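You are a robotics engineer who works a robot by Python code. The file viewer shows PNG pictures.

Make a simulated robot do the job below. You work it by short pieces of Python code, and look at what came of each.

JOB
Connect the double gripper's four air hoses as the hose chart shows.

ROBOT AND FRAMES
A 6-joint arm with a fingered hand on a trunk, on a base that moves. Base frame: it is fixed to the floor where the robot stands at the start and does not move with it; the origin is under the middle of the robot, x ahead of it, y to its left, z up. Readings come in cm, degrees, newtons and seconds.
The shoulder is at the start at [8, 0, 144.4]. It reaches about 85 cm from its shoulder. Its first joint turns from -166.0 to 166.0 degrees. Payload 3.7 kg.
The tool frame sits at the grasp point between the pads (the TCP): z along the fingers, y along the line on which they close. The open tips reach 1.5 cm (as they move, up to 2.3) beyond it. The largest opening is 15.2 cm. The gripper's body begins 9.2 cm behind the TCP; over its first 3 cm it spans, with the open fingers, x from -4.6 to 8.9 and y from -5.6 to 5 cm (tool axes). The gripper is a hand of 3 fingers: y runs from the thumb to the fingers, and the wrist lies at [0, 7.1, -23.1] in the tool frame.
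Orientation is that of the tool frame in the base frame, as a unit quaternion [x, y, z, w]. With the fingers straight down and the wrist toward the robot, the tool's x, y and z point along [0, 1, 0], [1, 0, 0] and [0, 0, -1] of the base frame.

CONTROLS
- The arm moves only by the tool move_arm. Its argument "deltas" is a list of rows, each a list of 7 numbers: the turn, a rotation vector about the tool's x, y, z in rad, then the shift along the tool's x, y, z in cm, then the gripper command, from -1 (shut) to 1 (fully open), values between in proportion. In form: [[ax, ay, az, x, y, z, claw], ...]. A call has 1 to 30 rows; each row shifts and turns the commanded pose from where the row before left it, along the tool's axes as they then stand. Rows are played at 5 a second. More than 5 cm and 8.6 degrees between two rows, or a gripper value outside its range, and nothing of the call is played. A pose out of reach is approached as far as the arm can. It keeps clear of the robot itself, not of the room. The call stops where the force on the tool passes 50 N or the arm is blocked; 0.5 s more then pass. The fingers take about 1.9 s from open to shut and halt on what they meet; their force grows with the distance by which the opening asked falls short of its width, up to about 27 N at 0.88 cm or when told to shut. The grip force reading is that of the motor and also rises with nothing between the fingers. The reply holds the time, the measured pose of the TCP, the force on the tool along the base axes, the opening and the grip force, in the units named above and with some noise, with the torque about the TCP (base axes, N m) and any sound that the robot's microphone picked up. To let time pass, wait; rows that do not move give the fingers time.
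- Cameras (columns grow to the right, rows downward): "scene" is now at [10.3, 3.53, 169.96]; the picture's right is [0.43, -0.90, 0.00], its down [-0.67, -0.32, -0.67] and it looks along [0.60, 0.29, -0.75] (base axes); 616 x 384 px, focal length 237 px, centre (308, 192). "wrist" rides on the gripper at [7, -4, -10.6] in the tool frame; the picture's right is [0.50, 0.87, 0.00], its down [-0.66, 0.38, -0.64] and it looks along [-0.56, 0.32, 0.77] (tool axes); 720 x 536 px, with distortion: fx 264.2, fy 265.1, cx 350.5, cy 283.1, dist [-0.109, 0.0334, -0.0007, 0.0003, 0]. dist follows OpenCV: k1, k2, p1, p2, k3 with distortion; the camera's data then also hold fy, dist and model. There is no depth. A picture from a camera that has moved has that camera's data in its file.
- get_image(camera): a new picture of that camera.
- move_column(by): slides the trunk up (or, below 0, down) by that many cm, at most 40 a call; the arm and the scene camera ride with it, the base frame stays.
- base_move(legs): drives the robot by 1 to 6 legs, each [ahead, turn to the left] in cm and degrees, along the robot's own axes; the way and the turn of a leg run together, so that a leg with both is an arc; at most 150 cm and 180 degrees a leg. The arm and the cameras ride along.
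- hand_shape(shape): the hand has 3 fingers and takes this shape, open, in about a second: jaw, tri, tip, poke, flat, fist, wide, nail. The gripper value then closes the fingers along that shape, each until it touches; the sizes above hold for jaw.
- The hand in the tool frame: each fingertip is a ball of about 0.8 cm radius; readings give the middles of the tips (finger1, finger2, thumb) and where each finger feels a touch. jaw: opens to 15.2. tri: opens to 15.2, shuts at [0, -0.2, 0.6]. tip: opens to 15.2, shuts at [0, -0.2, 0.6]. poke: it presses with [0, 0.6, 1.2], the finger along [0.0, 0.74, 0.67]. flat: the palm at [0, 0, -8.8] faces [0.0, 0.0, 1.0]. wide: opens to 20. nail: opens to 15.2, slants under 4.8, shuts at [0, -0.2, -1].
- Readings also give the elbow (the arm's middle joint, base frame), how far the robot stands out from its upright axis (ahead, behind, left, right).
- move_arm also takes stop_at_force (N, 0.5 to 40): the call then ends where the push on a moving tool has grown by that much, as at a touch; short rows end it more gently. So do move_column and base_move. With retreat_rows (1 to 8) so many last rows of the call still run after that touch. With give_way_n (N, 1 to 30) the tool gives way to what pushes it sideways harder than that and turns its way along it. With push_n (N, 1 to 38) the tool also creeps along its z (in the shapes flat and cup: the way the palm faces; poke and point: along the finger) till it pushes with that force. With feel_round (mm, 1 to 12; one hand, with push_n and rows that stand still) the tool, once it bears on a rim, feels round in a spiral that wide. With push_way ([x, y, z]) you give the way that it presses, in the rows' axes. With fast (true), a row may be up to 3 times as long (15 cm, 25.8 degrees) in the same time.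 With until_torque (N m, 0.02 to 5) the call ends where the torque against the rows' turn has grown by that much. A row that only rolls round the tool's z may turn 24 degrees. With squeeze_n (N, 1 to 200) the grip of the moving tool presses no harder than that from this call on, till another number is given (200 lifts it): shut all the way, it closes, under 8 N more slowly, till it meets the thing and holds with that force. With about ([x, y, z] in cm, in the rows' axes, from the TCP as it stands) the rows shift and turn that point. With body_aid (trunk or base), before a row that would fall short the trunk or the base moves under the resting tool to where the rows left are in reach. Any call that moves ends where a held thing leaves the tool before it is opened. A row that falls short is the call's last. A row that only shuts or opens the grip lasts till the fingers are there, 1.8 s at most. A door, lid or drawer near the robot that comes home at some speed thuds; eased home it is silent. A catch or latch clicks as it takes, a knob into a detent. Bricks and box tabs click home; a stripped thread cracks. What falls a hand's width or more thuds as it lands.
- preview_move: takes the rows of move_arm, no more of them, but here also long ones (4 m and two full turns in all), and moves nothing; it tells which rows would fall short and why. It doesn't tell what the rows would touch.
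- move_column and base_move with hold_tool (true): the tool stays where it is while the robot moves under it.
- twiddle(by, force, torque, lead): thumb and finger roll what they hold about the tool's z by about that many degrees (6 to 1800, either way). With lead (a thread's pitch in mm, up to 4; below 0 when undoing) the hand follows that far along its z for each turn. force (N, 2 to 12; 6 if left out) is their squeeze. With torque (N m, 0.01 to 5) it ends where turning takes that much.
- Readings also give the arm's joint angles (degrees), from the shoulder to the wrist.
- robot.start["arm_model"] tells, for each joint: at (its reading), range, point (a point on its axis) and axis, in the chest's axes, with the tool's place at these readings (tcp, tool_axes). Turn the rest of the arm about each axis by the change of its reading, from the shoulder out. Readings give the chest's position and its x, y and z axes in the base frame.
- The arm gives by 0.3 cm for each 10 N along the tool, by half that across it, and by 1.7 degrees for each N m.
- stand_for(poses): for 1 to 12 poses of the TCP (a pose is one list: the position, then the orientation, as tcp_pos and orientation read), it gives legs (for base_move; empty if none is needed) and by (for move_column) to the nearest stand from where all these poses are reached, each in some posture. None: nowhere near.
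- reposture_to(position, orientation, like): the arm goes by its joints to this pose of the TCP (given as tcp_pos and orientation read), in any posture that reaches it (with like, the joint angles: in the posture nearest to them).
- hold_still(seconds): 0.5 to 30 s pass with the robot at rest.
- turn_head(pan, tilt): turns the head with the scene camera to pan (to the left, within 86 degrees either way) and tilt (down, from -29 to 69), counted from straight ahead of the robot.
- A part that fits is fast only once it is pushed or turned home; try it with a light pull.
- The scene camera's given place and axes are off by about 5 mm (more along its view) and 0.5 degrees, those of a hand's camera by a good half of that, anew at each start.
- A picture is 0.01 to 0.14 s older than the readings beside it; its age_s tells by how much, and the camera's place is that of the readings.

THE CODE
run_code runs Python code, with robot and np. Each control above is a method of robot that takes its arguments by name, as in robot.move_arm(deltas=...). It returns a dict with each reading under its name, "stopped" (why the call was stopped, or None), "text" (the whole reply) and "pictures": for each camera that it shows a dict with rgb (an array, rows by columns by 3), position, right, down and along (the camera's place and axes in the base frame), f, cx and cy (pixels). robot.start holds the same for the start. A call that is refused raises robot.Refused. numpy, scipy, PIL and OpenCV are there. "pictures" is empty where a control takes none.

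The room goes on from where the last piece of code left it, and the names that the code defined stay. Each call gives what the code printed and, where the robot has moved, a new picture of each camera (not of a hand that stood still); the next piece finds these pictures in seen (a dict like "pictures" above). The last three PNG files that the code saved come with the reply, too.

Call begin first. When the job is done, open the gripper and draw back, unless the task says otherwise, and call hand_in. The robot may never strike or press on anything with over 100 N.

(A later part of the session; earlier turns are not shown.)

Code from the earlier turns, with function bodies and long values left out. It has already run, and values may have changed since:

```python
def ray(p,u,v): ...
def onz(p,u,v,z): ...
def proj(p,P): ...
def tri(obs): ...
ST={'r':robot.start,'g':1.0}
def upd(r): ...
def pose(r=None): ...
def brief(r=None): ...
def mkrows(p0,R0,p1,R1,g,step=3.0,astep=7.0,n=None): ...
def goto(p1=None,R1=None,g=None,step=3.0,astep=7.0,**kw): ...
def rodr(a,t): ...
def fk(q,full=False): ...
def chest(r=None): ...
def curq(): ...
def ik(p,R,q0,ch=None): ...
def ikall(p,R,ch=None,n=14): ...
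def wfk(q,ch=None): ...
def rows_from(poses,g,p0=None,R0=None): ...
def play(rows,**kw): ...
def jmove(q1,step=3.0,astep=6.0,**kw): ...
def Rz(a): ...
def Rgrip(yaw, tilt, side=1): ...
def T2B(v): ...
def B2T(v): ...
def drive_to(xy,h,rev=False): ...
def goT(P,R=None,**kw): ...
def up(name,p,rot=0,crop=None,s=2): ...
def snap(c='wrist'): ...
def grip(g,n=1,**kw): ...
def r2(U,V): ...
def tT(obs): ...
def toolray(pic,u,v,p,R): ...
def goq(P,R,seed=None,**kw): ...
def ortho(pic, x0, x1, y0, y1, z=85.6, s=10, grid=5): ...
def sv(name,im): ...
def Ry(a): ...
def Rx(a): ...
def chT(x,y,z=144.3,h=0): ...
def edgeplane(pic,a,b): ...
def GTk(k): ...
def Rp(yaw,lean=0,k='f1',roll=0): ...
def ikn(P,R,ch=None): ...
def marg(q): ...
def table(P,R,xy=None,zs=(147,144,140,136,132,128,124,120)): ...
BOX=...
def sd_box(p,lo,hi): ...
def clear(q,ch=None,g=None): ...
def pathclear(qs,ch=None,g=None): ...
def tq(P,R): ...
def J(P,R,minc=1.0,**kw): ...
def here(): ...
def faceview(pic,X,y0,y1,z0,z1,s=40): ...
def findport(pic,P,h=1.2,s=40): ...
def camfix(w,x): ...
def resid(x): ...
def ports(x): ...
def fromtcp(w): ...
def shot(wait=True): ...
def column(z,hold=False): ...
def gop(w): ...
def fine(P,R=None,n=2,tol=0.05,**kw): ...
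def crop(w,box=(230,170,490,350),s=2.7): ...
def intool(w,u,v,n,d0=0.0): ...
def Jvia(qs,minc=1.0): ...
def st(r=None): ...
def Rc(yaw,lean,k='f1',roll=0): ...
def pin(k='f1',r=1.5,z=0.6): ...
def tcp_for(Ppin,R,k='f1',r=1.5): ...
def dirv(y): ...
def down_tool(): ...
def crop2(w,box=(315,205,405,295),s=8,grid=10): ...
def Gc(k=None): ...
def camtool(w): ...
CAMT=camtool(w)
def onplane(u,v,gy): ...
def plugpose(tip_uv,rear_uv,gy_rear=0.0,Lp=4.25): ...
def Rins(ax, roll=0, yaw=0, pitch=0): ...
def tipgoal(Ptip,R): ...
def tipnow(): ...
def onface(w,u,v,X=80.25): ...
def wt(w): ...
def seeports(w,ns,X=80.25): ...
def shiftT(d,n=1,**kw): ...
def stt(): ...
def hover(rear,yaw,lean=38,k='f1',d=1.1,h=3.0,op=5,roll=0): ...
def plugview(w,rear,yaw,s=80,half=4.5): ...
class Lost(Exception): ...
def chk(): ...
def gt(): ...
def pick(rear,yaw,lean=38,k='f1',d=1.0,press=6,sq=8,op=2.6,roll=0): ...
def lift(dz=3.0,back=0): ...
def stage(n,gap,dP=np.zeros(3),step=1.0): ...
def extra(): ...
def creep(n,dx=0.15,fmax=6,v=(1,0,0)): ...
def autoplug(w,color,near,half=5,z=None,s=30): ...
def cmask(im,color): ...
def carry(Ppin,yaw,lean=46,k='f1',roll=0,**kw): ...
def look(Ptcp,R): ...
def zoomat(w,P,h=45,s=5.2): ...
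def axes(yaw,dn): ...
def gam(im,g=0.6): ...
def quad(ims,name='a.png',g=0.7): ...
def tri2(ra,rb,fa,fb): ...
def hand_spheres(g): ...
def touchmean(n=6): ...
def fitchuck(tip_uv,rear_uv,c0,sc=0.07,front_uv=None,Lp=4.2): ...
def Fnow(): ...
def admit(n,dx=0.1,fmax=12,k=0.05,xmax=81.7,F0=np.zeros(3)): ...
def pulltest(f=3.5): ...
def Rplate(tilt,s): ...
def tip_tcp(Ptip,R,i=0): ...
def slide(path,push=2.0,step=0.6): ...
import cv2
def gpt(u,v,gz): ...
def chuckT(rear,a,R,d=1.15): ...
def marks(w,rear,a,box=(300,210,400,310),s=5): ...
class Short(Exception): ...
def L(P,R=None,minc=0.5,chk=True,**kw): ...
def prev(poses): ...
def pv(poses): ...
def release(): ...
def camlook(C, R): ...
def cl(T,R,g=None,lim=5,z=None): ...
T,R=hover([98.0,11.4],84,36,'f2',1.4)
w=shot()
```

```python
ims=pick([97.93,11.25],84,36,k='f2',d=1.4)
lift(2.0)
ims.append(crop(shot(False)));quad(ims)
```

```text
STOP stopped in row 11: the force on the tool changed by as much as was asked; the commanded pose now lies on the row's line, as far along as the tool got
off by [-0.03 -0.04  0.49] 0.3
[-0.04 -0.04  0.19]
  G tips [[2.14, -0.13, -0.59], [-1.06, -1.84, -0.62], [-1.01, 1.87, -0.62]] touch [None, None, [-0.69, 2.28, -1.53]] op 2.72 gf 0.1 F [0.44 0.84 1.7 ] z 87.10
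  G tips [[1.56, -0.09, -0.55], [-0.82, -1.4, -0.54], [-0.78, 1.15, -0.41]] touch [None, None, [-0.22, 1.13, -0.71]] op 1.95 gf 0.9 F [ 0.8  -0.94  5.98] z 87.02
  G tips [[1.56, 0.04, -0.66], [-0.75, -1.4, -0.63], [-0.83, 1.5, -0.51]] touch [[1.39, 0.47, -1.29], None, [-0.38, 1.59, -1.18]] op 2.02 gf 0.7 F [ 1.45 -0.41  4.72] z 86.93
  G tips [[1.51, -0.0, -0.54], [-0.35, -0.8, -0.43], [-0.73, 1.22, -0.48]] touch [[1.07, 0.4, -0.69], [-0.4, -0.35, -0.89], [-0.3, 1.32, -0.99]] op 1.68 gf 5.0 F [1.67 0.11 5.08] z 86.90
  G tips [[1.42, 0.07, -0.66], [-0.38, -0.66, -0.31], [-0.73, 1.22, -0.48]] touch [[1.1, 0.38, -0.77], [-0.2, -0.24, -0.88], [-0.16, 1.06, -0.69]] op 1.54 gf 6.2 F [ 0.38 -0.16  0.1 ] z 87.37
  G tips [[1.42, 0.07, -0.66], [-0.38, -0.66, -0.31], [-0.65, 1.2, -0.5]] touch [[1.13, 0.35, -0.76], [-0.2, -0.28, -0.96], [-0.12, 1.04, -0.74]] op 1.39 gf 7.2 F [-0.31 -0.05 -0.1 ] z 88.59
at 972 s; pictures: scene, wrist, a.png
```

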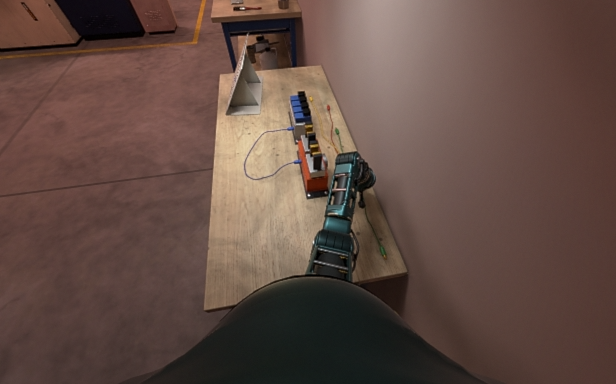

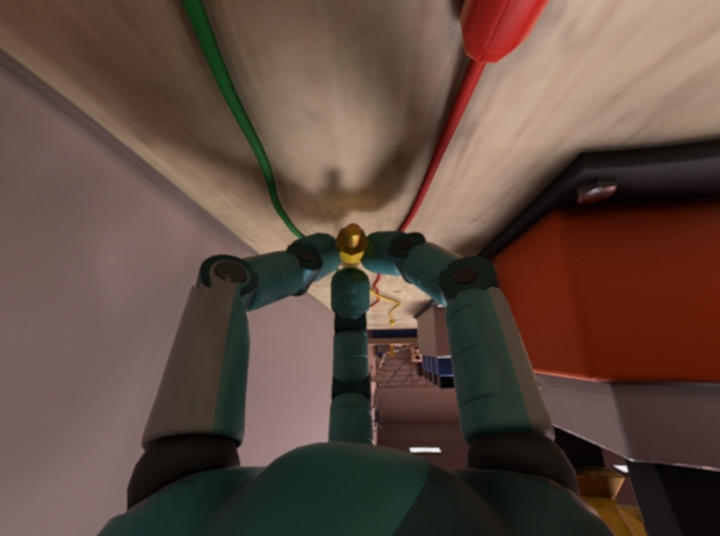

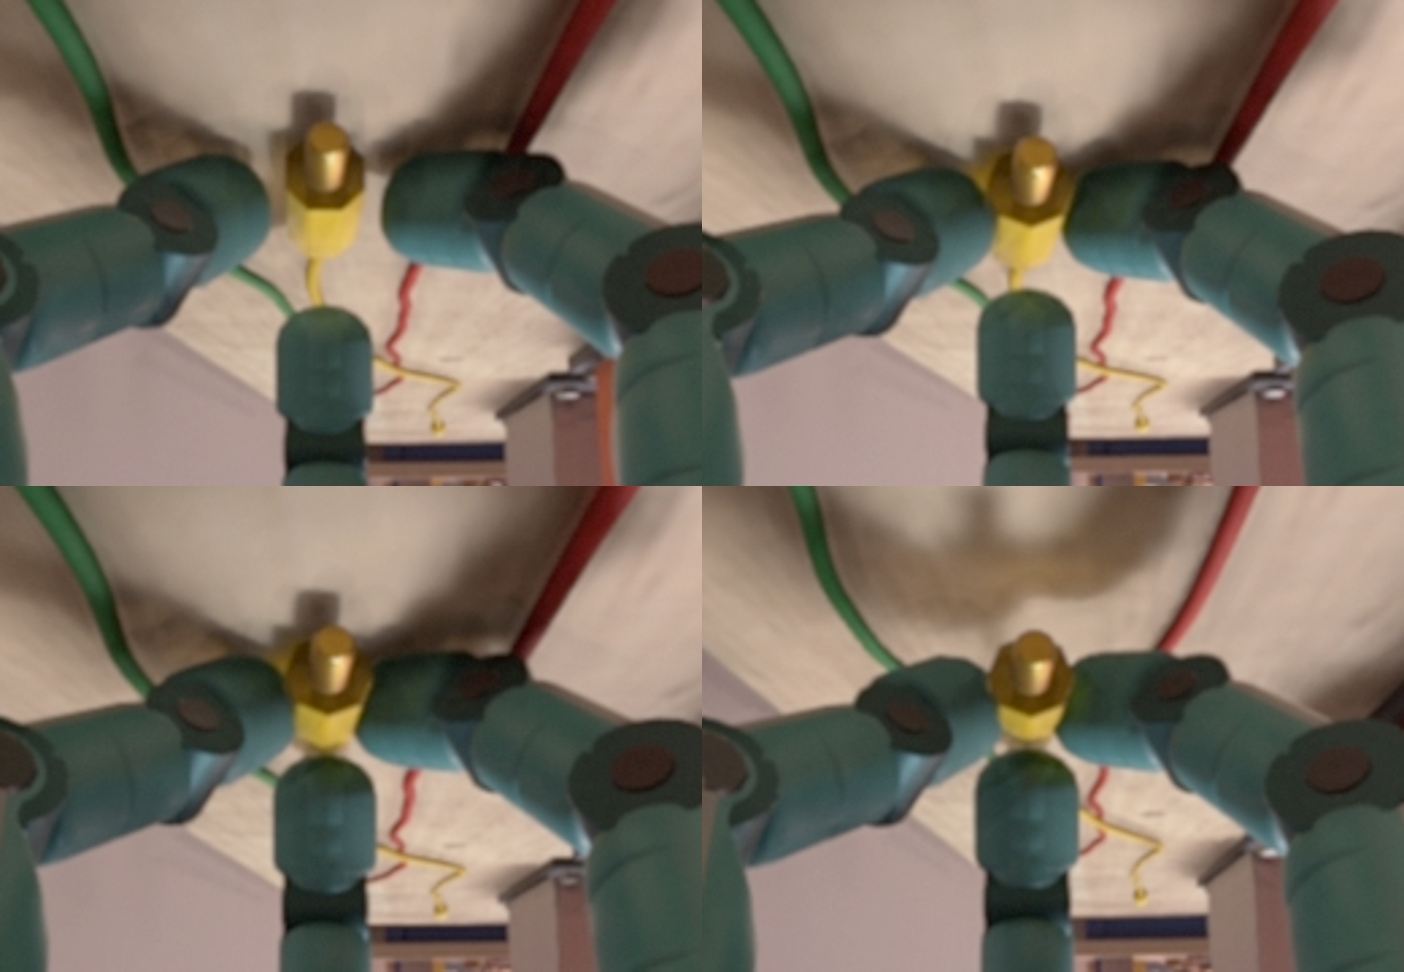

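```python
carry([97.3,6,90],84,36,'f2',step=1.0)
carry([96,-3,91],80,36,'f2',step=1.0)
column(145,hold=True);chk()
path=[([88,-9,90.5],65,36),([74,-11,89],55,36),([63,-16,88.5],60,30),([58,-24,88],70,25),([56.5,-29,86.5],75,15)]
for P,y,l in path:
    R=Rc(y,l,'f2');print(P,cl(tcp_for(P,R,'f2'),R))
print(pv([(tcp_for(P,Rc(y,l,'f2'),'f2'),Rc(y,l,'f2')) for P,y,l in path]))
```

```text
G tips [[1.42, 0.07, -0.66], [-0.38, -0.66, -0.31], [-0.65, 1.2, -0.5]] touch [[1.02, 0.42, -0.7], None, [-0.12, 1.06, -0.71]] op 1.57 gf 6.3 F [ 0.11  0.69 -0.1 ] z 90.79
  G tips [[1.37, 0.01, -0.46], [-0.38, -0.44, -0.18], [-0.65, 1.2, -0.5]] touch [[1.13, 0.34, -0.7], [-0.22, -0.26, -0.96], [-0.19, 1.1, -0.69]] op 1.48 gf 7.4 F [-0.46 -0.94 -0.4 ] z 91.96
[88, -9, 90.5] m20 [  4.  -5. 106. -36. -95. -43.]{'table': 4.8}
[74, -11, 89] m-1 [ -28.   -4.  103.  -33. -116.   -6.]{'table': 3.3}
[63, -16, 88.5] m-12 [ -49.   -3.  102.  -22. -127.    9.]{'table': 2.7}
[58, -24, 88] m-17 [ -66.   -7.  106.  -13. -132.   18.]{'table': 2.2}
[56.5, -29, 86.5] m-17 [ -69.   -8.  106.   -3. -132.   18.]{'table': 4.0}
would fall short: row 2, 3, 4, 5 (row 2: joint 5 at its end (1 is at the shoulder); short by 0.5 cm and 0.0 de
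at 978 s; pictures: scene, wrist
```

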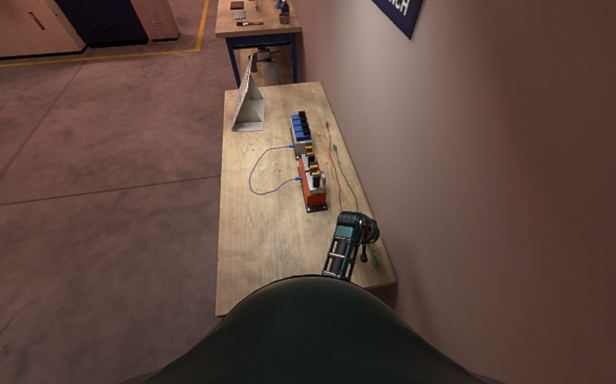

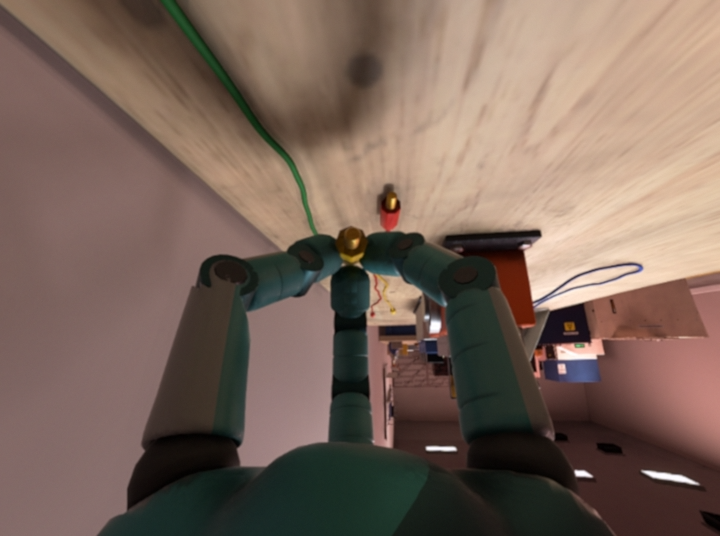

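```python
for P in ([80,-9,90],[68,-12,89],[58,-24,88],[56.5,-29,86]):
    for y in (80,50,20,-10):
        R=Rc(y,36,'f2');T=tcp_for(P,R,'f2')
        print(P,y,table(T,R,zs=(147,)),'|',table(T,R,xy=(68,-75),zs=(147,140)))
```

```text
[80, -9, 90] 80 147:27(e105) | 147:23(e25) 140:31(e56)
[80, -9, 90] 50 147:5(e96) | 147:- 140:-
[80, -9, 90] 20 147:-7(e83) | 147:- 140:-
[80, -9, 90] -10 147:-9(e68) | 147:- 140:-
[68, -12, 89] 80 147:11(e103) | 147:36(e39) 140:21(e63)
[68, -12, 89] 50 147:-5(e93) | 147:- 140:17(e27)
[68, -12, 89] 20 147:-10(e80) | 147:- 140:-
[68, -12, 89] -10 147:-7(e68) | 147:- 140:-
[58, -24, 88] 80 147:-6(e102) | 147:17(e68) 140:4(e85)
[58, -24, 88] 50 147:-11(e93) | 147:11(e44) 140:-6(e66)
[58, -24, 88] 20 147:-10(e85) | 147:- 140:-1(e38)
[58, -24, 88] -10 147:-4(e81) | 147:- 140:-
[56.5, -29, 86] 80 147:-5(e97) | 147:15(e72) 140:2(e89)
[56.5, -29, 86] 50 147:-8(e89) | 147:9(e52) 140:-8(e73)
[56.5, -29, 86] 20 147:-4(e83) | 147:- 140:-6(e52)
[56.5, -29, 86] -10 147:3(e81) | 147:- 140:8(e25)
at 978 s; pictures: none, as the robot has not moved
```

```python
carry([90,-8,91],80,36,'f2',step=1.0)
carry([76,-10,89.5],80,38,'f2',step=1.0)
r=upd(robot.base_move(legs=[[-20,0]],hold_tool=True));print(r['stopped'],B2T(list(r['robot x, y, heading'][:2])+[0]),here());chk();gt()
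path=[([65,-13,89],78,38),([59,-21,88],76,38),([57.3,-27,87],76,42),([57,-27.8,83.3],76,62)]
for P,y,l in path:
    R=Rc(y,l,'f2');print(P,cl(tcp_for(P,R,'f2'),R))
print(pv([(tcp_for(P,Rc(y,l,'f2'),'f2'),Rc(y,l,'f2')) for P,y,l in path]))
```

```text
G tips [[1.37, 0.01, -0.46], [-0.27, -0.49, -0.08], [-0.66, 1.11, -0.43]] touch [[0.97, 0.41, -0.68], None, [-0.2, 1.06, -0.65]] op 1.55 gf 7.6 F [0.03 0.2  0.1 ] z 92.05
  G tips [[1.32, -0.05, -0.67], [-0.25, -0.29, -0.22], [-0.66, 1.11, -0.43]] touch [[1.01, 0.43, -0.73], None, [-0.07, 0.95, -0.72]] op 1.35 gf 7.9 F [-0.06 -0.39 -1.  ] z 90.18
None [ 66.53 -69.09   0.  ] [76.27 -9.3  90.33]
  G tips [[1.37, -0.02, -0.46], [-0.2, -0.36, -0.03], [-0.66, 1.11, -0.43]] touch [[0.93, 0.4, -0.71], None, [-0.11, 0.93, -0.59]] op 1.43 gf 7.4 F [1.02 0.04 0.7 ] z 90.33
[65, -13, 89] m20 [-27.  18.  72. -37. -95. -22.]{'table': 3.3}
[59, -21, 88] m10 [ -40.   10.   82.  -35. -105.  -10.]{'table': 2.3}
[57.3, -27, 87] m8 [ -50.    2.   89.  -35. -107.    1.]{'table': 3.2}
[57, -27.8, 83.3] m22 [-63.   1.  69. -45. -93.  33.]{'table': 3.2}
OK
at 989 s; pictures: scene, wrist
```

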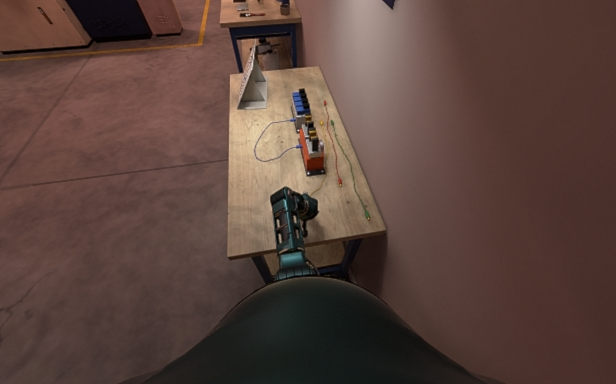

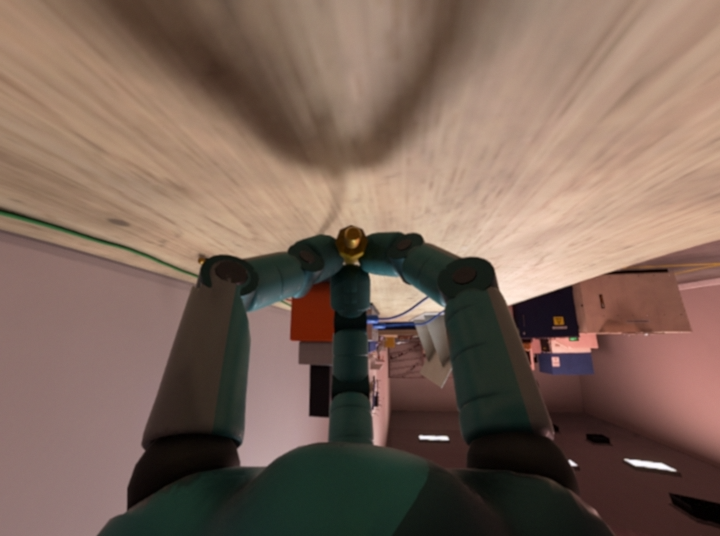

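```python
for P,y,l in path[:3]:
    carry(P,y,l,'f2',step=1.0)
s=snap('scene')
sv('a.png',gam(ortho(s,44,107,-35,50,z=85.4,s=12,grid=5),0.8))
```

```text
G tips [[1.37, -0.02, -0.46], [-0.11, -0.31, -0.09], [-0.58, 1.15, -0.38]] touch [[0.9, 0.5, -0.64], None, [-0.22, 1.0, -0.57]] op 1.49 gf 8.3 F [-0.08 -0.49  0.  ] z 90.01
  G tips [[1.43, 0.01, -0.65], [-0.11, -0.31, -0.09], [-0.62, 1.1, -0.49]] touch [[0.84, 0.5, -0.66], None, [-0.1, 1.04, -0.66]] op 1.37 gf 7.7 F [ 0.05 -0.31 -0.2 ] z 88.79
off by [ 0.23  0.17 -0.14] 0.2
  G tips [[1.25, -0.11, -0.46], [-0.11, -0.31, -0.09], [-0.62, 1.1, -0.49]] touch [[0.92, 0.39, -0.71], None, [-0.08, 0.97, -0.63]] op 1.39 gf 8.3 F [-0.1   0.62  0.2 ] z 87.81
at 997 s; pictures: scene, wrist, a.png
```

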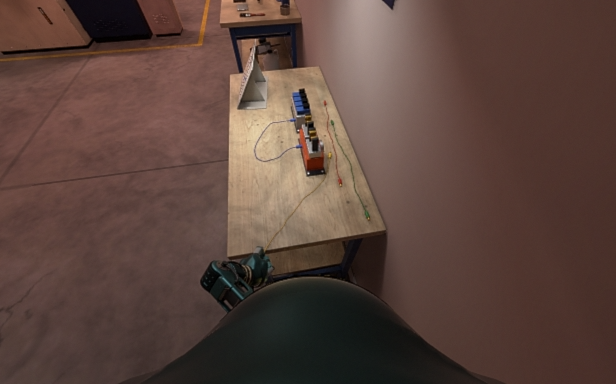

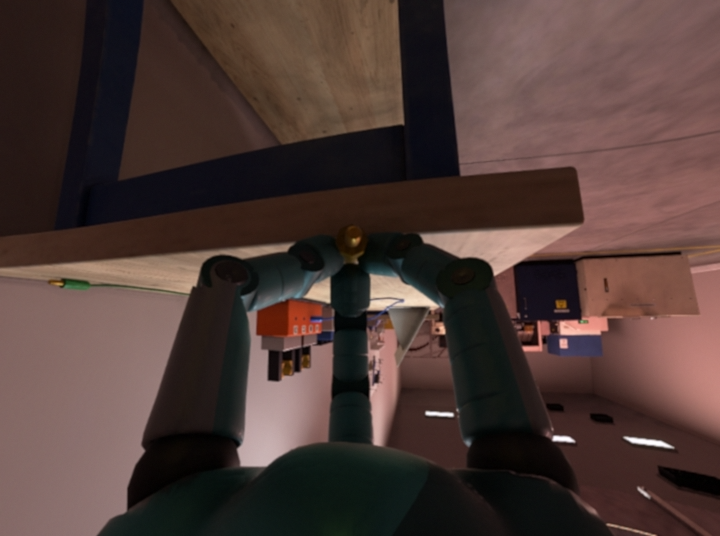

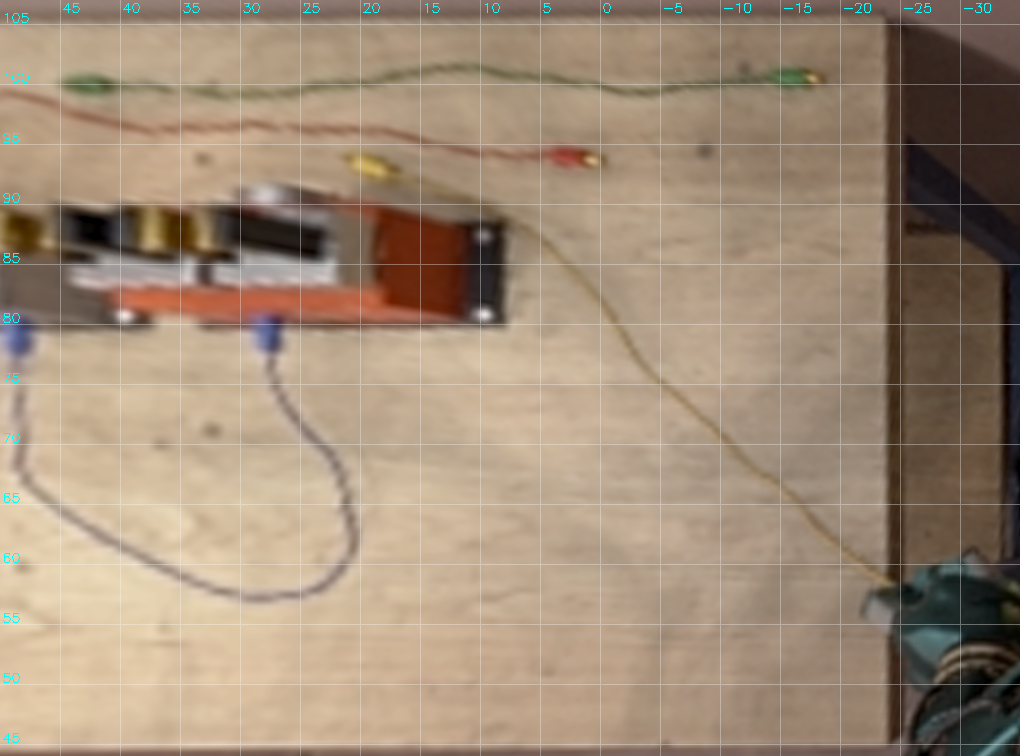

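```python
carry([56.3,-28.6,84.5],72,55,'f2',step=0.6)
carry([56,-28.3,81.5],70,70,'f2',step=0.6)
ims=[cv2.resize(shot()['rgb'],None,fx=0.8,fy=0.8)]
grip(gop(2.2),3);grip(gop(4),3)
ims.append(cv2.resize(shot()['rgb'],None,fx=0.8,fy=0.8))
shiftT([0,-1.5,3],3);shiftT([0,-2,4],3)
ims.append(cv2.resize(shot()['rgb'],None,fx=0.8,fy=0.8))
quad(ims)
```

```text
G tips [[1.47, 0.03, -0.46], [-0.11, -0.31, -0.09], [-0.6, 1.14, -0.38]] touch [[0.93, 0.43, -0.63], [-0.06, 0.21, -0.57], [-0.16, 0.97, -0.61]] op 1.47 gf 7.8 F [ 0.01  0.71 -0.2 ] z 85.59
  G tips [[1.28, -0.07, -0.62], [-0.11, -0.31, -0.09], [-0.64, 1.04, -0.49]] touch [[0.87, 0.43, -0.7], None, [-0.07, 1.01, -0.7]] op 1.32 gf 7.6 F [ 0.37 -0.87  0.9 ] z 82.49
at 1007 s; pictures: scene, wrist, a.png
```

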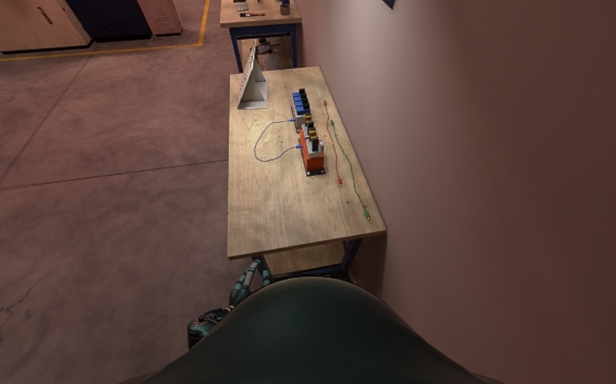

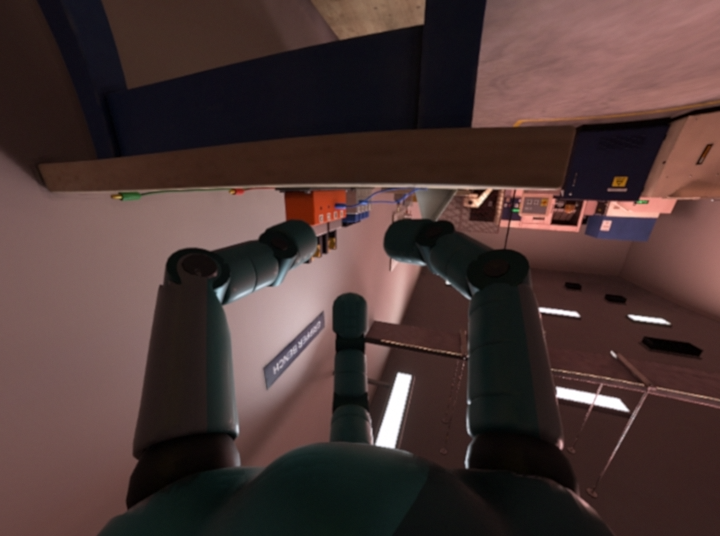

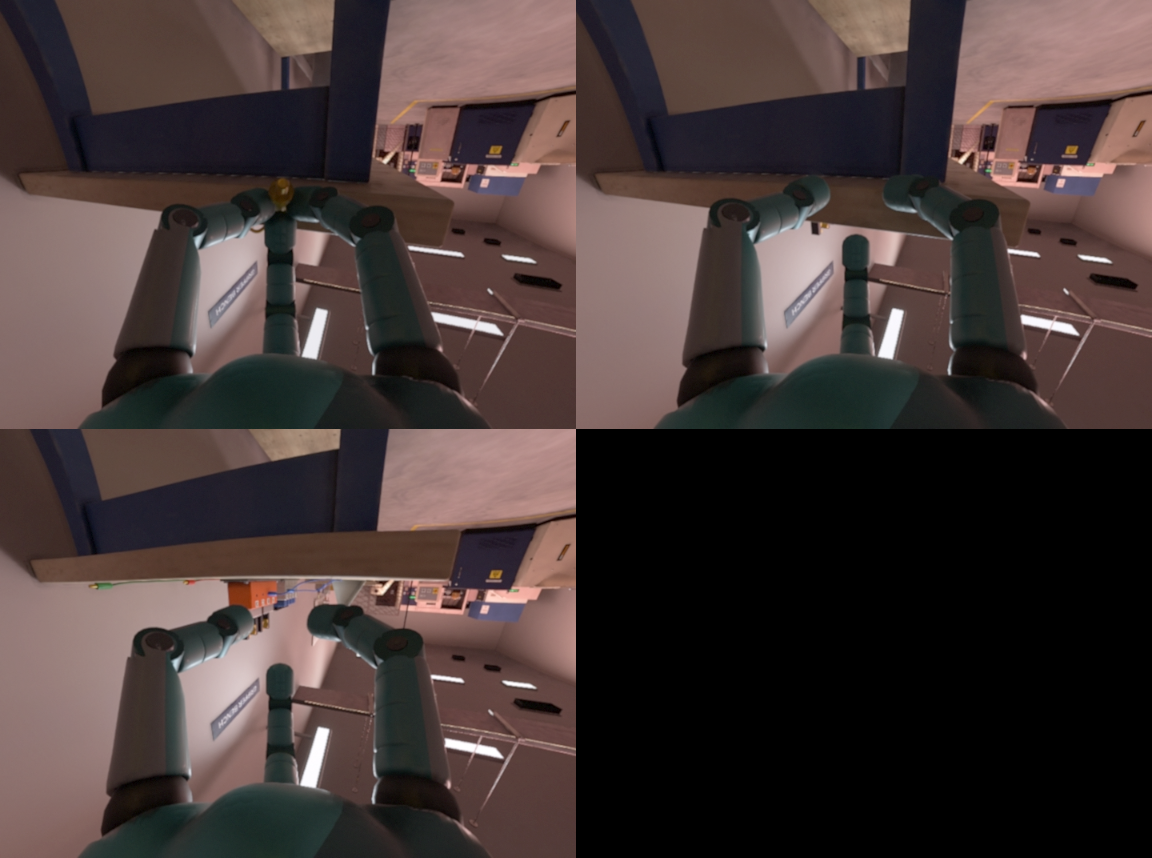

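```python
print(ST['r']['text'])
for y,l,k in [(70,20,'f2'),(70,0,'f2'),(130,10,'f2'),(160,10,'f2'),(90,20,'f1'),(160,10,'f1'),(200,10,'f1')]:
    R=Rc(y,l,k);print(y,l,k,cl([50,-35,88],R),B2T(R@CAMT['along']).round(2))
```

```text
clock: 1007.0
tcp_pos: [60.36, -22.5, 89.34]
orientation: [-0.339, 0.745, 0.468, 0.334]
force: [-0.2, -0.1, -0.1]
mean force: [0.46, -0.16, 0.21]
moment: [-0.01, -0.01, -0.01]
opening: 3.93
grip_force: 0.0
shape: jaw
fingertips: [[2.42, 1.38, 0.58], [-2.5, 1.41, 0.66], [0.05, -2.82, 0.59]]
joint angles: [-74.1, 0.1, 0.0, 75.1, -44.8, -109.3, 44.5]
elbow: [73.92, -48.36, 110.8]
trunk travel left (down, up): [-80.7, 3.3]
robot x, y, heading: [76.72, -57.56, 89.1]
stands out: [37.5, 26.8, 32.1, 30.4]
chest position: [77.01, -57.63, 144.67]
chest axes: [[0.017, 0.9999, 0.0], [-0.9999, 0.017, -0.0001], [-0.0001, 0.0, 1.0]]
head pan, tilt: [0.1, 54.9]
70 20 f2 m-13 [ -57.    9.   87.  -14. -128.    7.]{} [ 0.29  0.81 -0.51]
70 0 f2 m-19 [ -46.   16.   78.   -4. -134.   -6.]{} [ 0.21  0.6  -0.77]
130 10 f2 m4 [ -56.    3.   96.  -35. -111.  -61.]{} [-0.49  0.58 -0.65]
160 10 f2 m22 [-54.  -2. 102. -36. -93. -87.]{} [-0.72  0.26 -0.65]
90 20 f1 m31 [-39.  -8. 107.  31. -84.  84.]{} [ 0.56 -0.03 -0.83]
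160 10 f1 m-13 [ -36.   10.   87.   20. -128.   21.]{} [ 0.36  0.46 -0.81]
200 10 f1 m-16 [ -42.   14.   82.   -5. -131.  -24.]{} [-0.02  0.58 -0.81]
at 1007 s; pictures: none, as the robot has not moved
```

```python
L([58,-28,96],Rc(90,60,'f2'))
J([52,-30,94],Rc(90,20,'f1'))
w=shot();sv('a.png',gam(w['rgb'],0.6))
```

```text
off by [-0.33 -0.18  0.01] 0.2
J clear {}
jmove err [ 0.21 -0.04 -0.13] [ 0.24 -0.14  0.05 -0.11 -0.31 -0.34]
at 1014 s; pictures: scene, wrist, a.png
```

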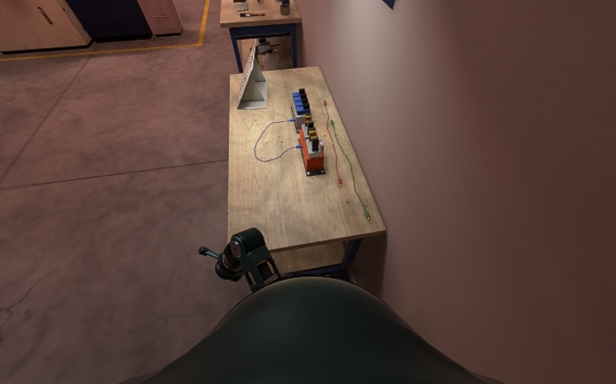

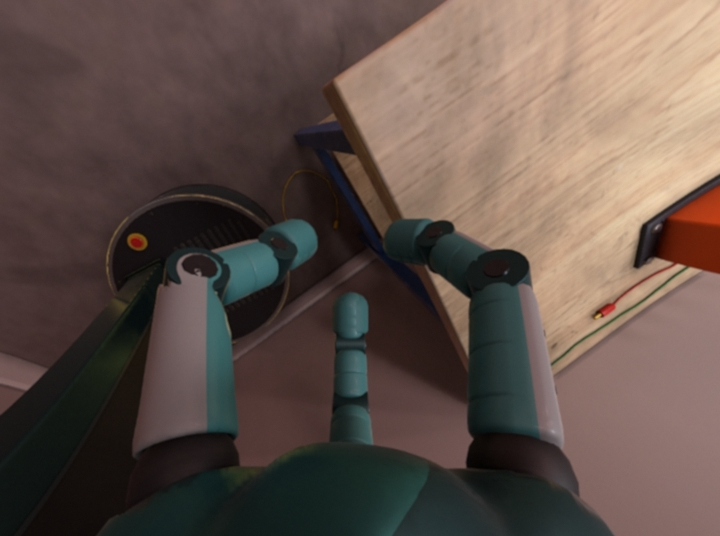

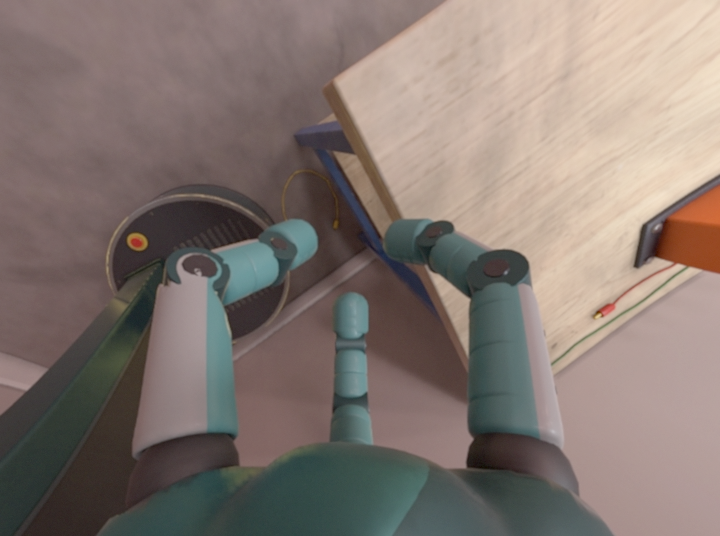

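```python
BOX['leg']=([48.5,-18.5,0],[56,-10,82]);BOX['shelf']=([48.5,-18.5,0],[103,102,30]);BOX['floor']=([-300,-300,-10],[300,300,0])
R=Rc(70,10,'f1');print(cl([64,-38,70],R))
L([56,-36,88],Rc(80,15));L([62,-38,72],R)
w=shot();sv('a.png',gam(ortho(wt(w),40,105,-65,-5,z=0.4,s=14,grid=5),0.55))
```

```text
m50 [ -6.  -5.  62.  40. -65.  53.]{}
at 1018 s; pictures: scene, wrist, a.png
```

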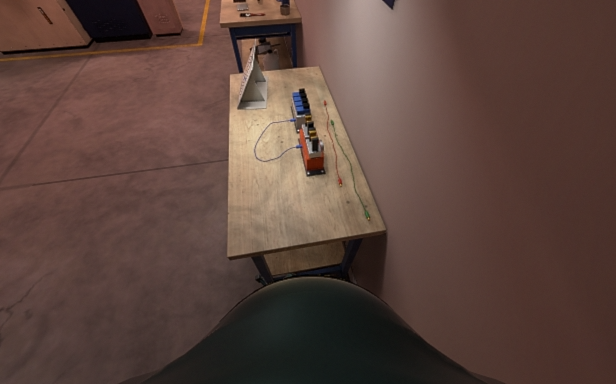

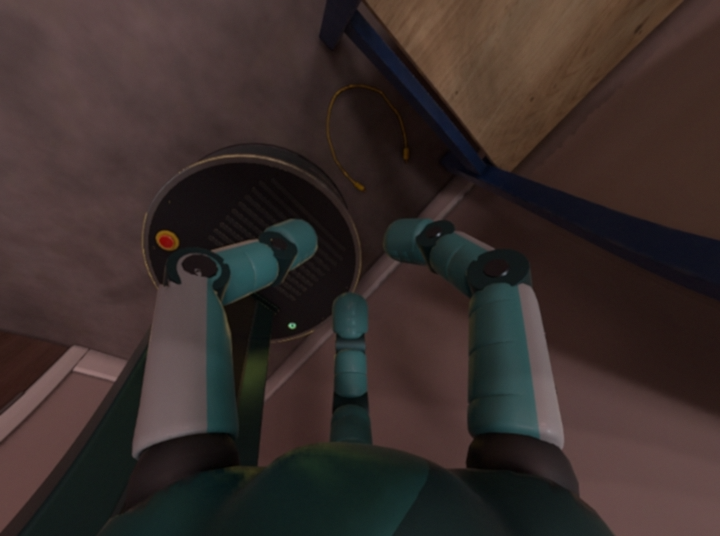

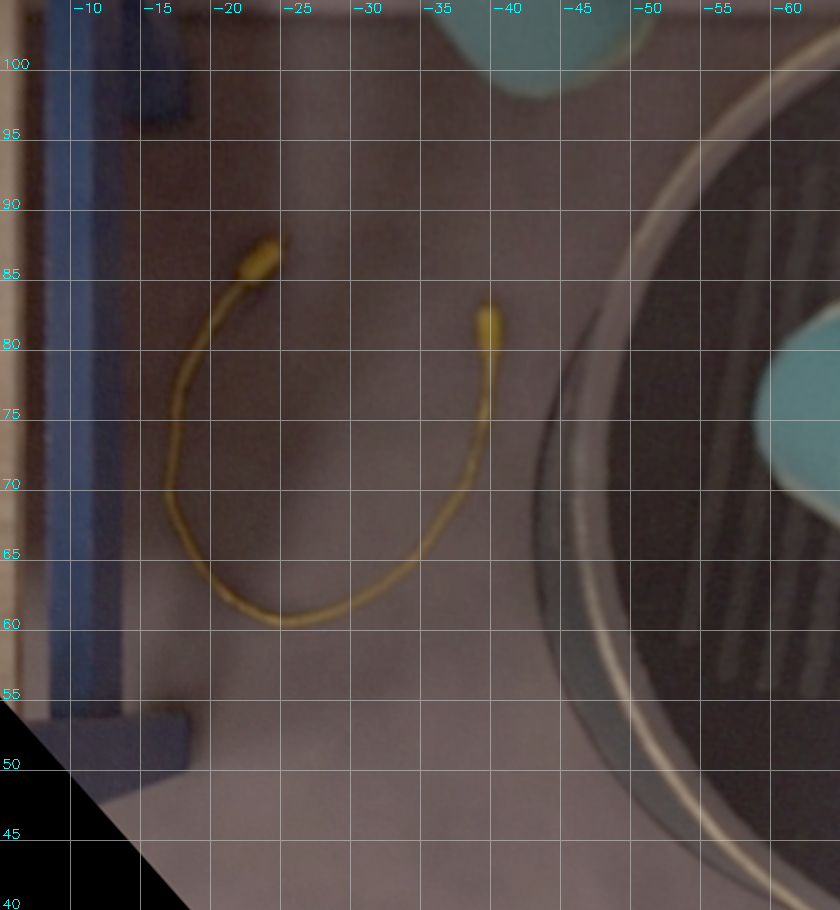

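```python
def chestat(x,y,h,z):
    return np.r_[T2B([x,y,0])[:2],z],Rz(h+9.2)
def cl2(T,R,ch,g=None,lim=5):
    q,D=ikn(T,R,ch)
    if q is None: return 'far %.1f'%D
    return 'm%.0f '%marg(q)+str(q.round(0))+str({k:round(v,1) for k,v in clear(q,ch,g=g).items() if v<lim})
def hover(rear,yaw,lean=38,k='f1',d=1.1,h=3.0,op=5,roll=0):
    R=Rc(yaw,lean,k,roll);Pp=np.r_[rear[:2],0]+d*dirv(yaw)+[0,0,ZS+0.83];T=tcp_for(Pp,R,k)
    return T,R
ZS=0.0
for b in [(30,-52,15),(32,-48,15),(28,-45,15)]:
    for k in ('f2','f1'):
        T,R=hover([80,-39.9],0,36,k)
        print(b,k,cl2(T,R,chestat(*b,65),gop(2.6)))
    for P,y,z in [([60,-35,100],30,147),([53,-25,92],80,147),([53,0,89],90,140),([53,29,86.5],90,124)]:
        R=Rc(y,36,'f2');print('   ',P,cl2(tcp_for(P,R,'f2'),R,chestat(*b,z),gop(2)))
```

```text
(30, -52, 15) f2 m34 [-11.  15.  59. -36. -81. -15.]{'floor': -0.1}
(30, -52, 15) f1 m50 [  8.   8.  69.  36. -65.  43.]{'floor': -0.2}
    [60, -35, 100] m0 [ -41.  -18.  133.  -40. -115.  -41.]{}
    [53, -25, 92] m29 [-50. -21. 118. -30. -77. -63.]{}
    [53, 0, 89] m33 [-62.  19.  83. -30. -82. -63.]{'table': 3.0}
    [53, 29, 86.5] far 70.9
(32, -48, 15) f2 m34 [ -6.   9.  69. -37. -81. -20.]{'floor': -0.1}
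(32, -48, 15) f1 m45 [ 15.   4.  74.  36. -70.  38.]{'floor': -0.2}
    [60, -35, 100] m4 [ -38.  -26.  139.  -39. -111.  -40.]{}
    [53, -25, 92] m24 [-50. -29. 123. -31. -74. -60.]{}
    [53, 0, 89] m29 [-64.  11.  94. -31. -86. -63.]{'table': 3.0}
    [53, 29, 86.5] far 66.8
(28, -45, 15) f2 m40 [  0.  14.  60. -37. -75. -24.]{'floor': -0.1}
(28, -45, 15) f1 m45 [ 20.  12.  64.  37. -70.  33.]{'floor': -0.2}
    [60, -35, 100] m9 [ -18.  -24.  138.  -35. -100.  -56.]{}
    [53, -25, 92] m24 [-28. -29. 123. -21. -64. -82.]{}
    [53, 0, 89] m32 [-56.   8.  98. -28. -83. -70.]{'table': 3.0}
    [53, 29, 86.5] far 64.5
at 1018 s; pictures: none, as the robot has not moved
```

```python
L([60,-38,90],Rc(80,20));L([62,-35,100],Rc(80,45))
r=upd(robot.base_move(legs=[[-14,0]]));print(r['stopped'])
drive_to(T2B([30,-53,0]),9.2+15)
print(here(),curq())
for P,y in [([53,-29,100],30),([53,-27,92],85),([53,0,89],90),([53,29,86.5],90)]:
    R=Rc(y,36,'f2');print('   ',P,[cl2(tcp_for(P,R,'f2'),R,chestat(19,-5,h,z),gop(2)) for h,z in[(-20,147),(-20,138)]])
```

```text
off by [-1.3  -2.91 -8.45] 21.5
Traceback (most recent call last):
  File "code162", line 2, in <module>
    L([60,-38,90],Rc(80,20));L([62,-35,100],Rc(80,45))
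                             ~^^^^^^^^^^^^^^^^^^^^^^^^
  File "code136", line 11, in L
    if 'out of reach' in r['text']: raise Short([l for l in r['text'].split('\n') if 'out of reach' in l])
                                    ^^^^^^^^^^^^^^^^^^^^^^^^^^^^^^^^^^^^^^^^^^^^^^^^^^^^^^^^^^^^^^^^^^^^^^
Short: ["out of reach, approached as far as the arm can: row 1 (row 1: the arm would meet the robot's body; short by 1.1 cm and 3.0 degrees)"]
at 1020 s; pictures: scene, wrist
```

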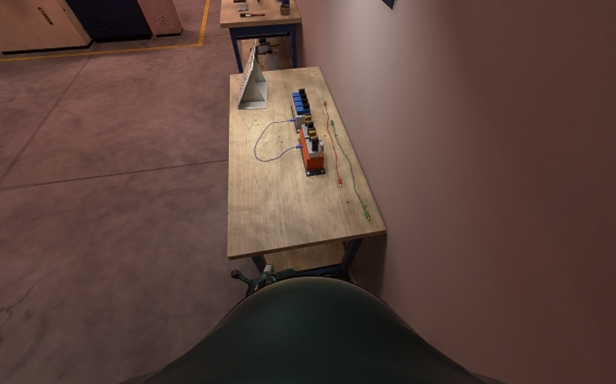

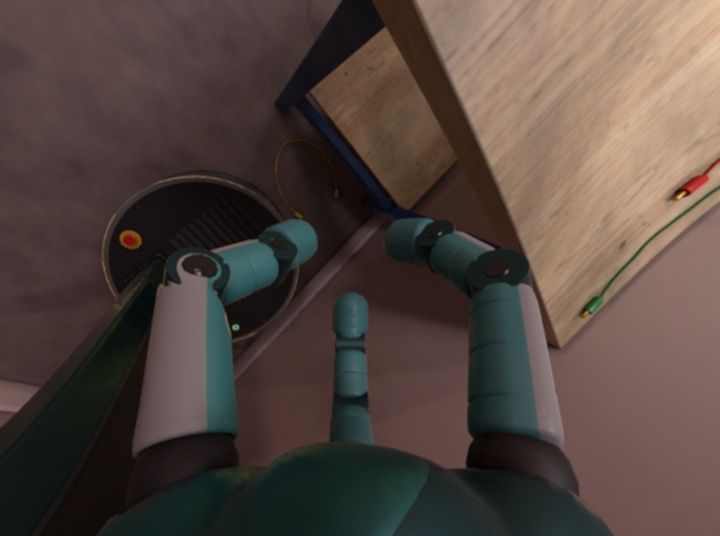

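```python
print(curq(),ST['r']['elbow'],chest()[1].T@(np.array(ST['r']['elbow'])-chest()[0]))
r=upd(robot.base_move(legs=[[-14,0]]));print(r['stopped'],B2T(list(r['robot x, y, heading'][:2])+[0]),here())
P,R=[68,-42,100],Rc(80,45);print(cl(P,R),pv([(P,R)]))
L(P,R)
drive_to(T2B([30,-53,0]),9.2+15)
print(here(),curq())
for P,y in [([53,-29,100],30),([53,-27,92],85),([53,0,89],90),([53,29,86.5],90)]:
    R=Rc(y,36,'f2');print('   ',P,[cl2(tcp_for(P,R,'f2'),R,chestat(19,-5,h,z),gop(2)) for h,z in[(-20,147),(-20,138)]])
```

```text
[-20.1 -21.7 124.5  31.5 -89.2  76. ] [80.25, -58.35, 111.64] [ -0.69  -3.21 -32.97]
None [ 64.34 -83.35   0.  ] [ 57.66 -51.37  91.38]
m16 [  8. -16. 131.  37. -96.  49.]{} OK
off by [ 0.14 -0.29  0.05] 0.4
[[0, 58.521043261281704], [45.835757333131056, 0], [0, -123.52104326128172]] None [38.51, -47.07, 27.1] [ 30.49 -52.62   0.  ]
[ 67.93 -36.73 100.03] [  7.5 -15.9 131.   36.4 -96.   48.8]
    [53, -29, 100] ['m25 [  36.   -5.  122.    9.  -82. -133.]{}', 'm11 [  36.    4.  135.    9. -104. -130.]{}']
    [53, -27, 92] ['m2 [ 36.   9.  89.  34. -85. 170.]{}', 'm-7 [  36.   11.  105.   34. -100. -179.]{}']
    [53, 0, 89] ["m21 [ -12.  -15.  108.   18.  -60. -151.]{'table': 3.0}", "m21 [ -12.  -14.  126.   15.  -79. -145.]{'table': 3.0}"]
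    [53, 29, 86.5] ["m58 [-72.   7.  79. -23. -57. -79.]{'table': 0.5, 'apron': 4.1}", "m40 [-72.   6. 100. -20. -75. -87.]{'table': 0.5, 'apron': 4.1}"]
at 1034 s; pictures: scene, wrist
```

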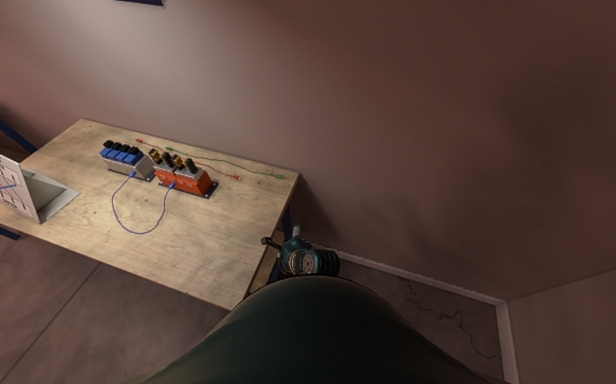

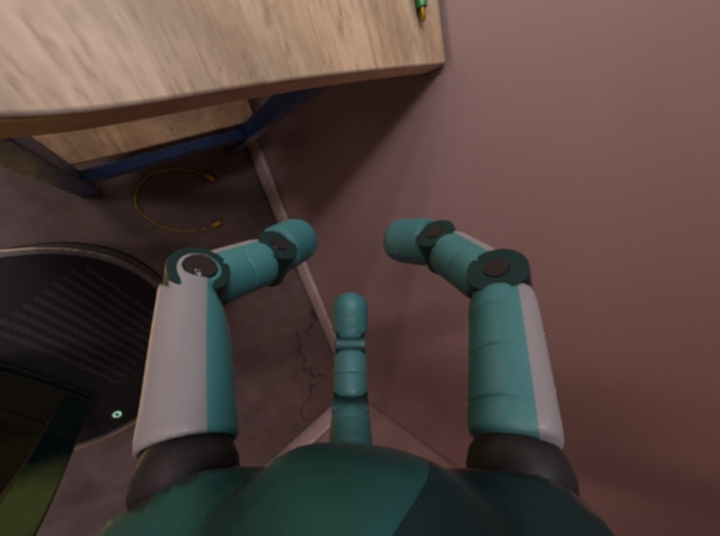

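```python
if 'marg0' not in globals(): marg0=marg
def marg(q):
    ex=fk(q,True)[2][2][0]
    return min(marg0(q),(ex+0.3)*2)
print(fk(curq(),True)[2], chest()[1].T@(np.array(ST['r']['elbow'])-chest()[0]))
R=Rc(0,36,'f2')
J([78,-44,96],R)
L([79,-43,90],R)
q=curq();print(q)
for z in range(140,64,-10):
    cp,cR=chest();cp[2]=z;print(z,{k:round(v,1) for k,v in clear(q,(cp,cR)).items() if v<12})
```

```text
[[  8.    -0.02   9.83]
 [  8.    -0.02   0.01]
 [  2.06   0.77 -33.78]
 [ 11.05  -0.41 -33.39]
 [ 27.03  -2.52 -25.84]
 [ 29.27   1.34 -31.23]] [  2.07   0.85 -33.98]
J clear {}
jmove err [-0.08 -0.1   0.12] [-0.16  0.01 -0.01 -0.27 -0.15 -0.02]
[ -5.3   5.9  91.2 -36.2 -98.2 -30.7]
140 {}
130 {}
120 {'table': 8.8}
110 {'table': 9.7, 'apron': 11.9}
100 {'apron': 11.9}
90 {}
80 {}
70 {}
at 1040 s; pictures: scene, wrist
```

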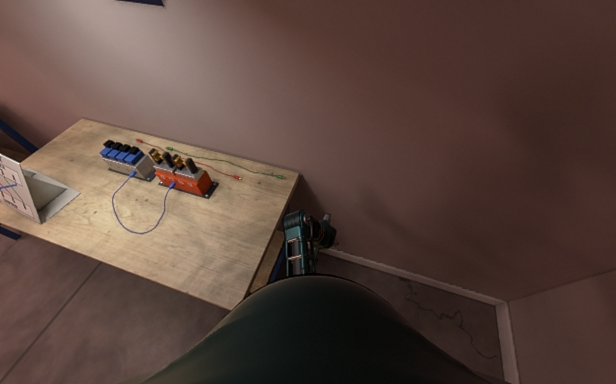

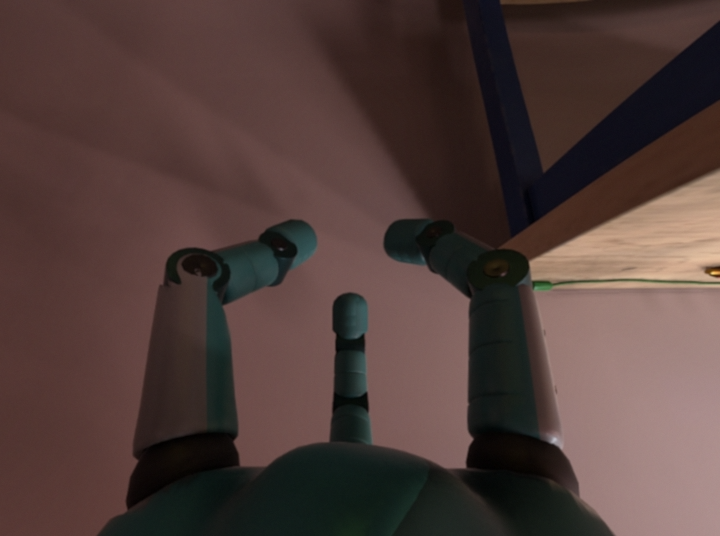

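```python
column(108);print(here(),ST['r']['stopped'])
column(72);print(here(),ST['r']['stopped'],ST['r']['trunk travel left (down, up)'])
w=shot();sv('a.png',gam(ortho(wt(w),66,96,-55,-15,z=0.6,s=22,grid=2),0.55))
```

```text
[ 79.18 -42.96  53.3 ] None
[ 79.13 -43.1   17.32] None [-8.0, 76.0]
at 1050 s; pictures: scene, wrist, a.png
```

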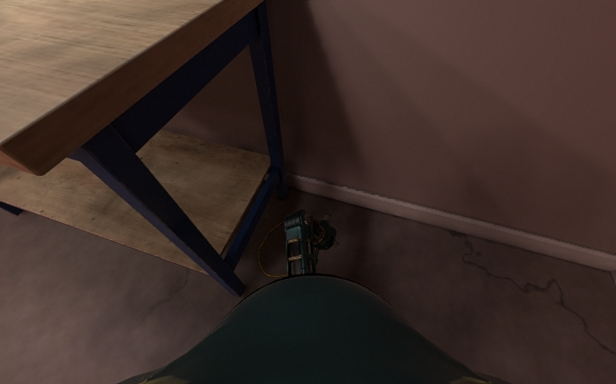

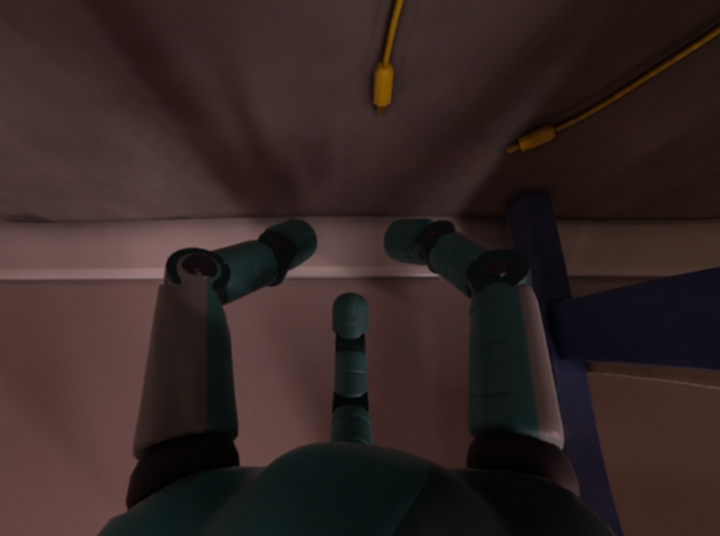

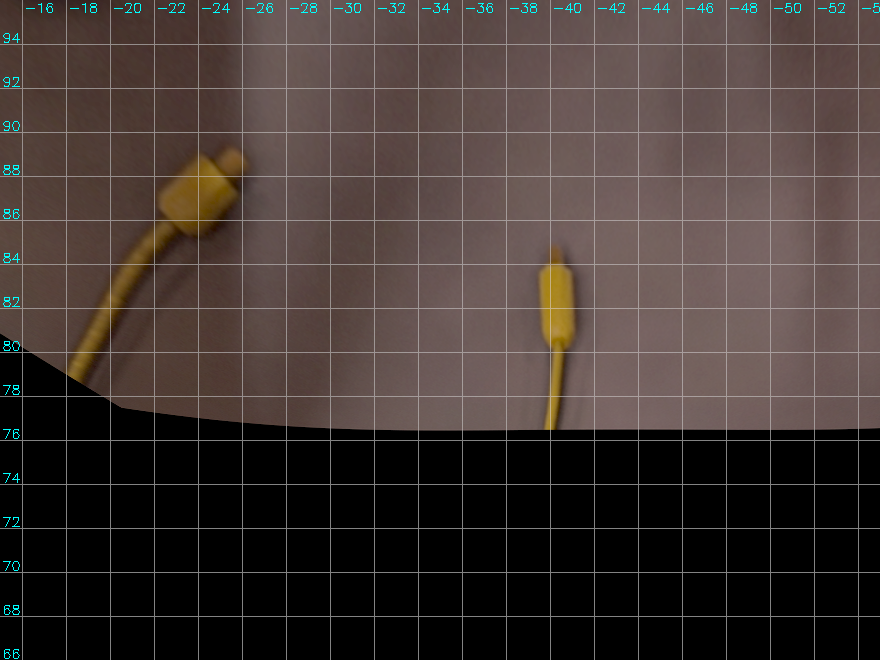

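```python
column(66)
def plugview(w,rear,yaw,s=80,half=4.5,g=0.75):
    c=np.r_[rear[:2],0]+1.5*dirv(yaw)
    x0,x1,y0,y1=c[0]-half,c[0]+half,c[1]-half,c[1]+half
    im=ortho(wt(w),x0,x1,y0,y1,z=ZS+0.62,s=s,grid=1)
    im=(255*(im/255.)**g).astype(np.uint8)
    def px(P): return (int((y1-P[1])*s),int((x1-P[0])*s))
    r=np.r_[rear[:2],0]
    for a in (0,3.0,4.25): cv2.circle(im,px(r+a*dirv(yaw)),4,(0,255,0),-1)
    cv2.line(im,px(r),px(r+4.25*dirv(yaw)),(0,255,0),1)
    return im
T,R=hover([80.4,-40.4],3,36,'f2',1.3);print(cl(T,R))
L(T+[0,0,3.5],R)
w=shot();sv('a.png',plugview(w,[80.4,-40.4],3,g=0.55))
```

```text
m38 [ -7.  16.  56. -37. -77. -17.]{'floor': -0.3}
off by [-1.09 -1.42  2.38] 1.8
Traceback (most recent call last):
  File "code166", line 14, in <module>
    L(T+[0,0,3.5],R)
    ~^^^^^^^^^^^^^^^
  File "code136", line 11, in L
    if 'out of reach' in r['text']: raise Short([l for l in r['text'].split('\n') if 'out of reach' in l])
                                    ^^^^^^^^^^^^^^^^^^^^^^^^^^^^^^^^^^^^^^^^^^^^^^^^^^^^^^^^^^^^^^^^^^^^^^
Short: ["out of reach, approached as far as the arm can: row 2 (row 2: the arm would meet the robot's body; short by 0.9 cm and 0.0 degrees)"]
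at 1053 s; pictures: scene, wrist
```

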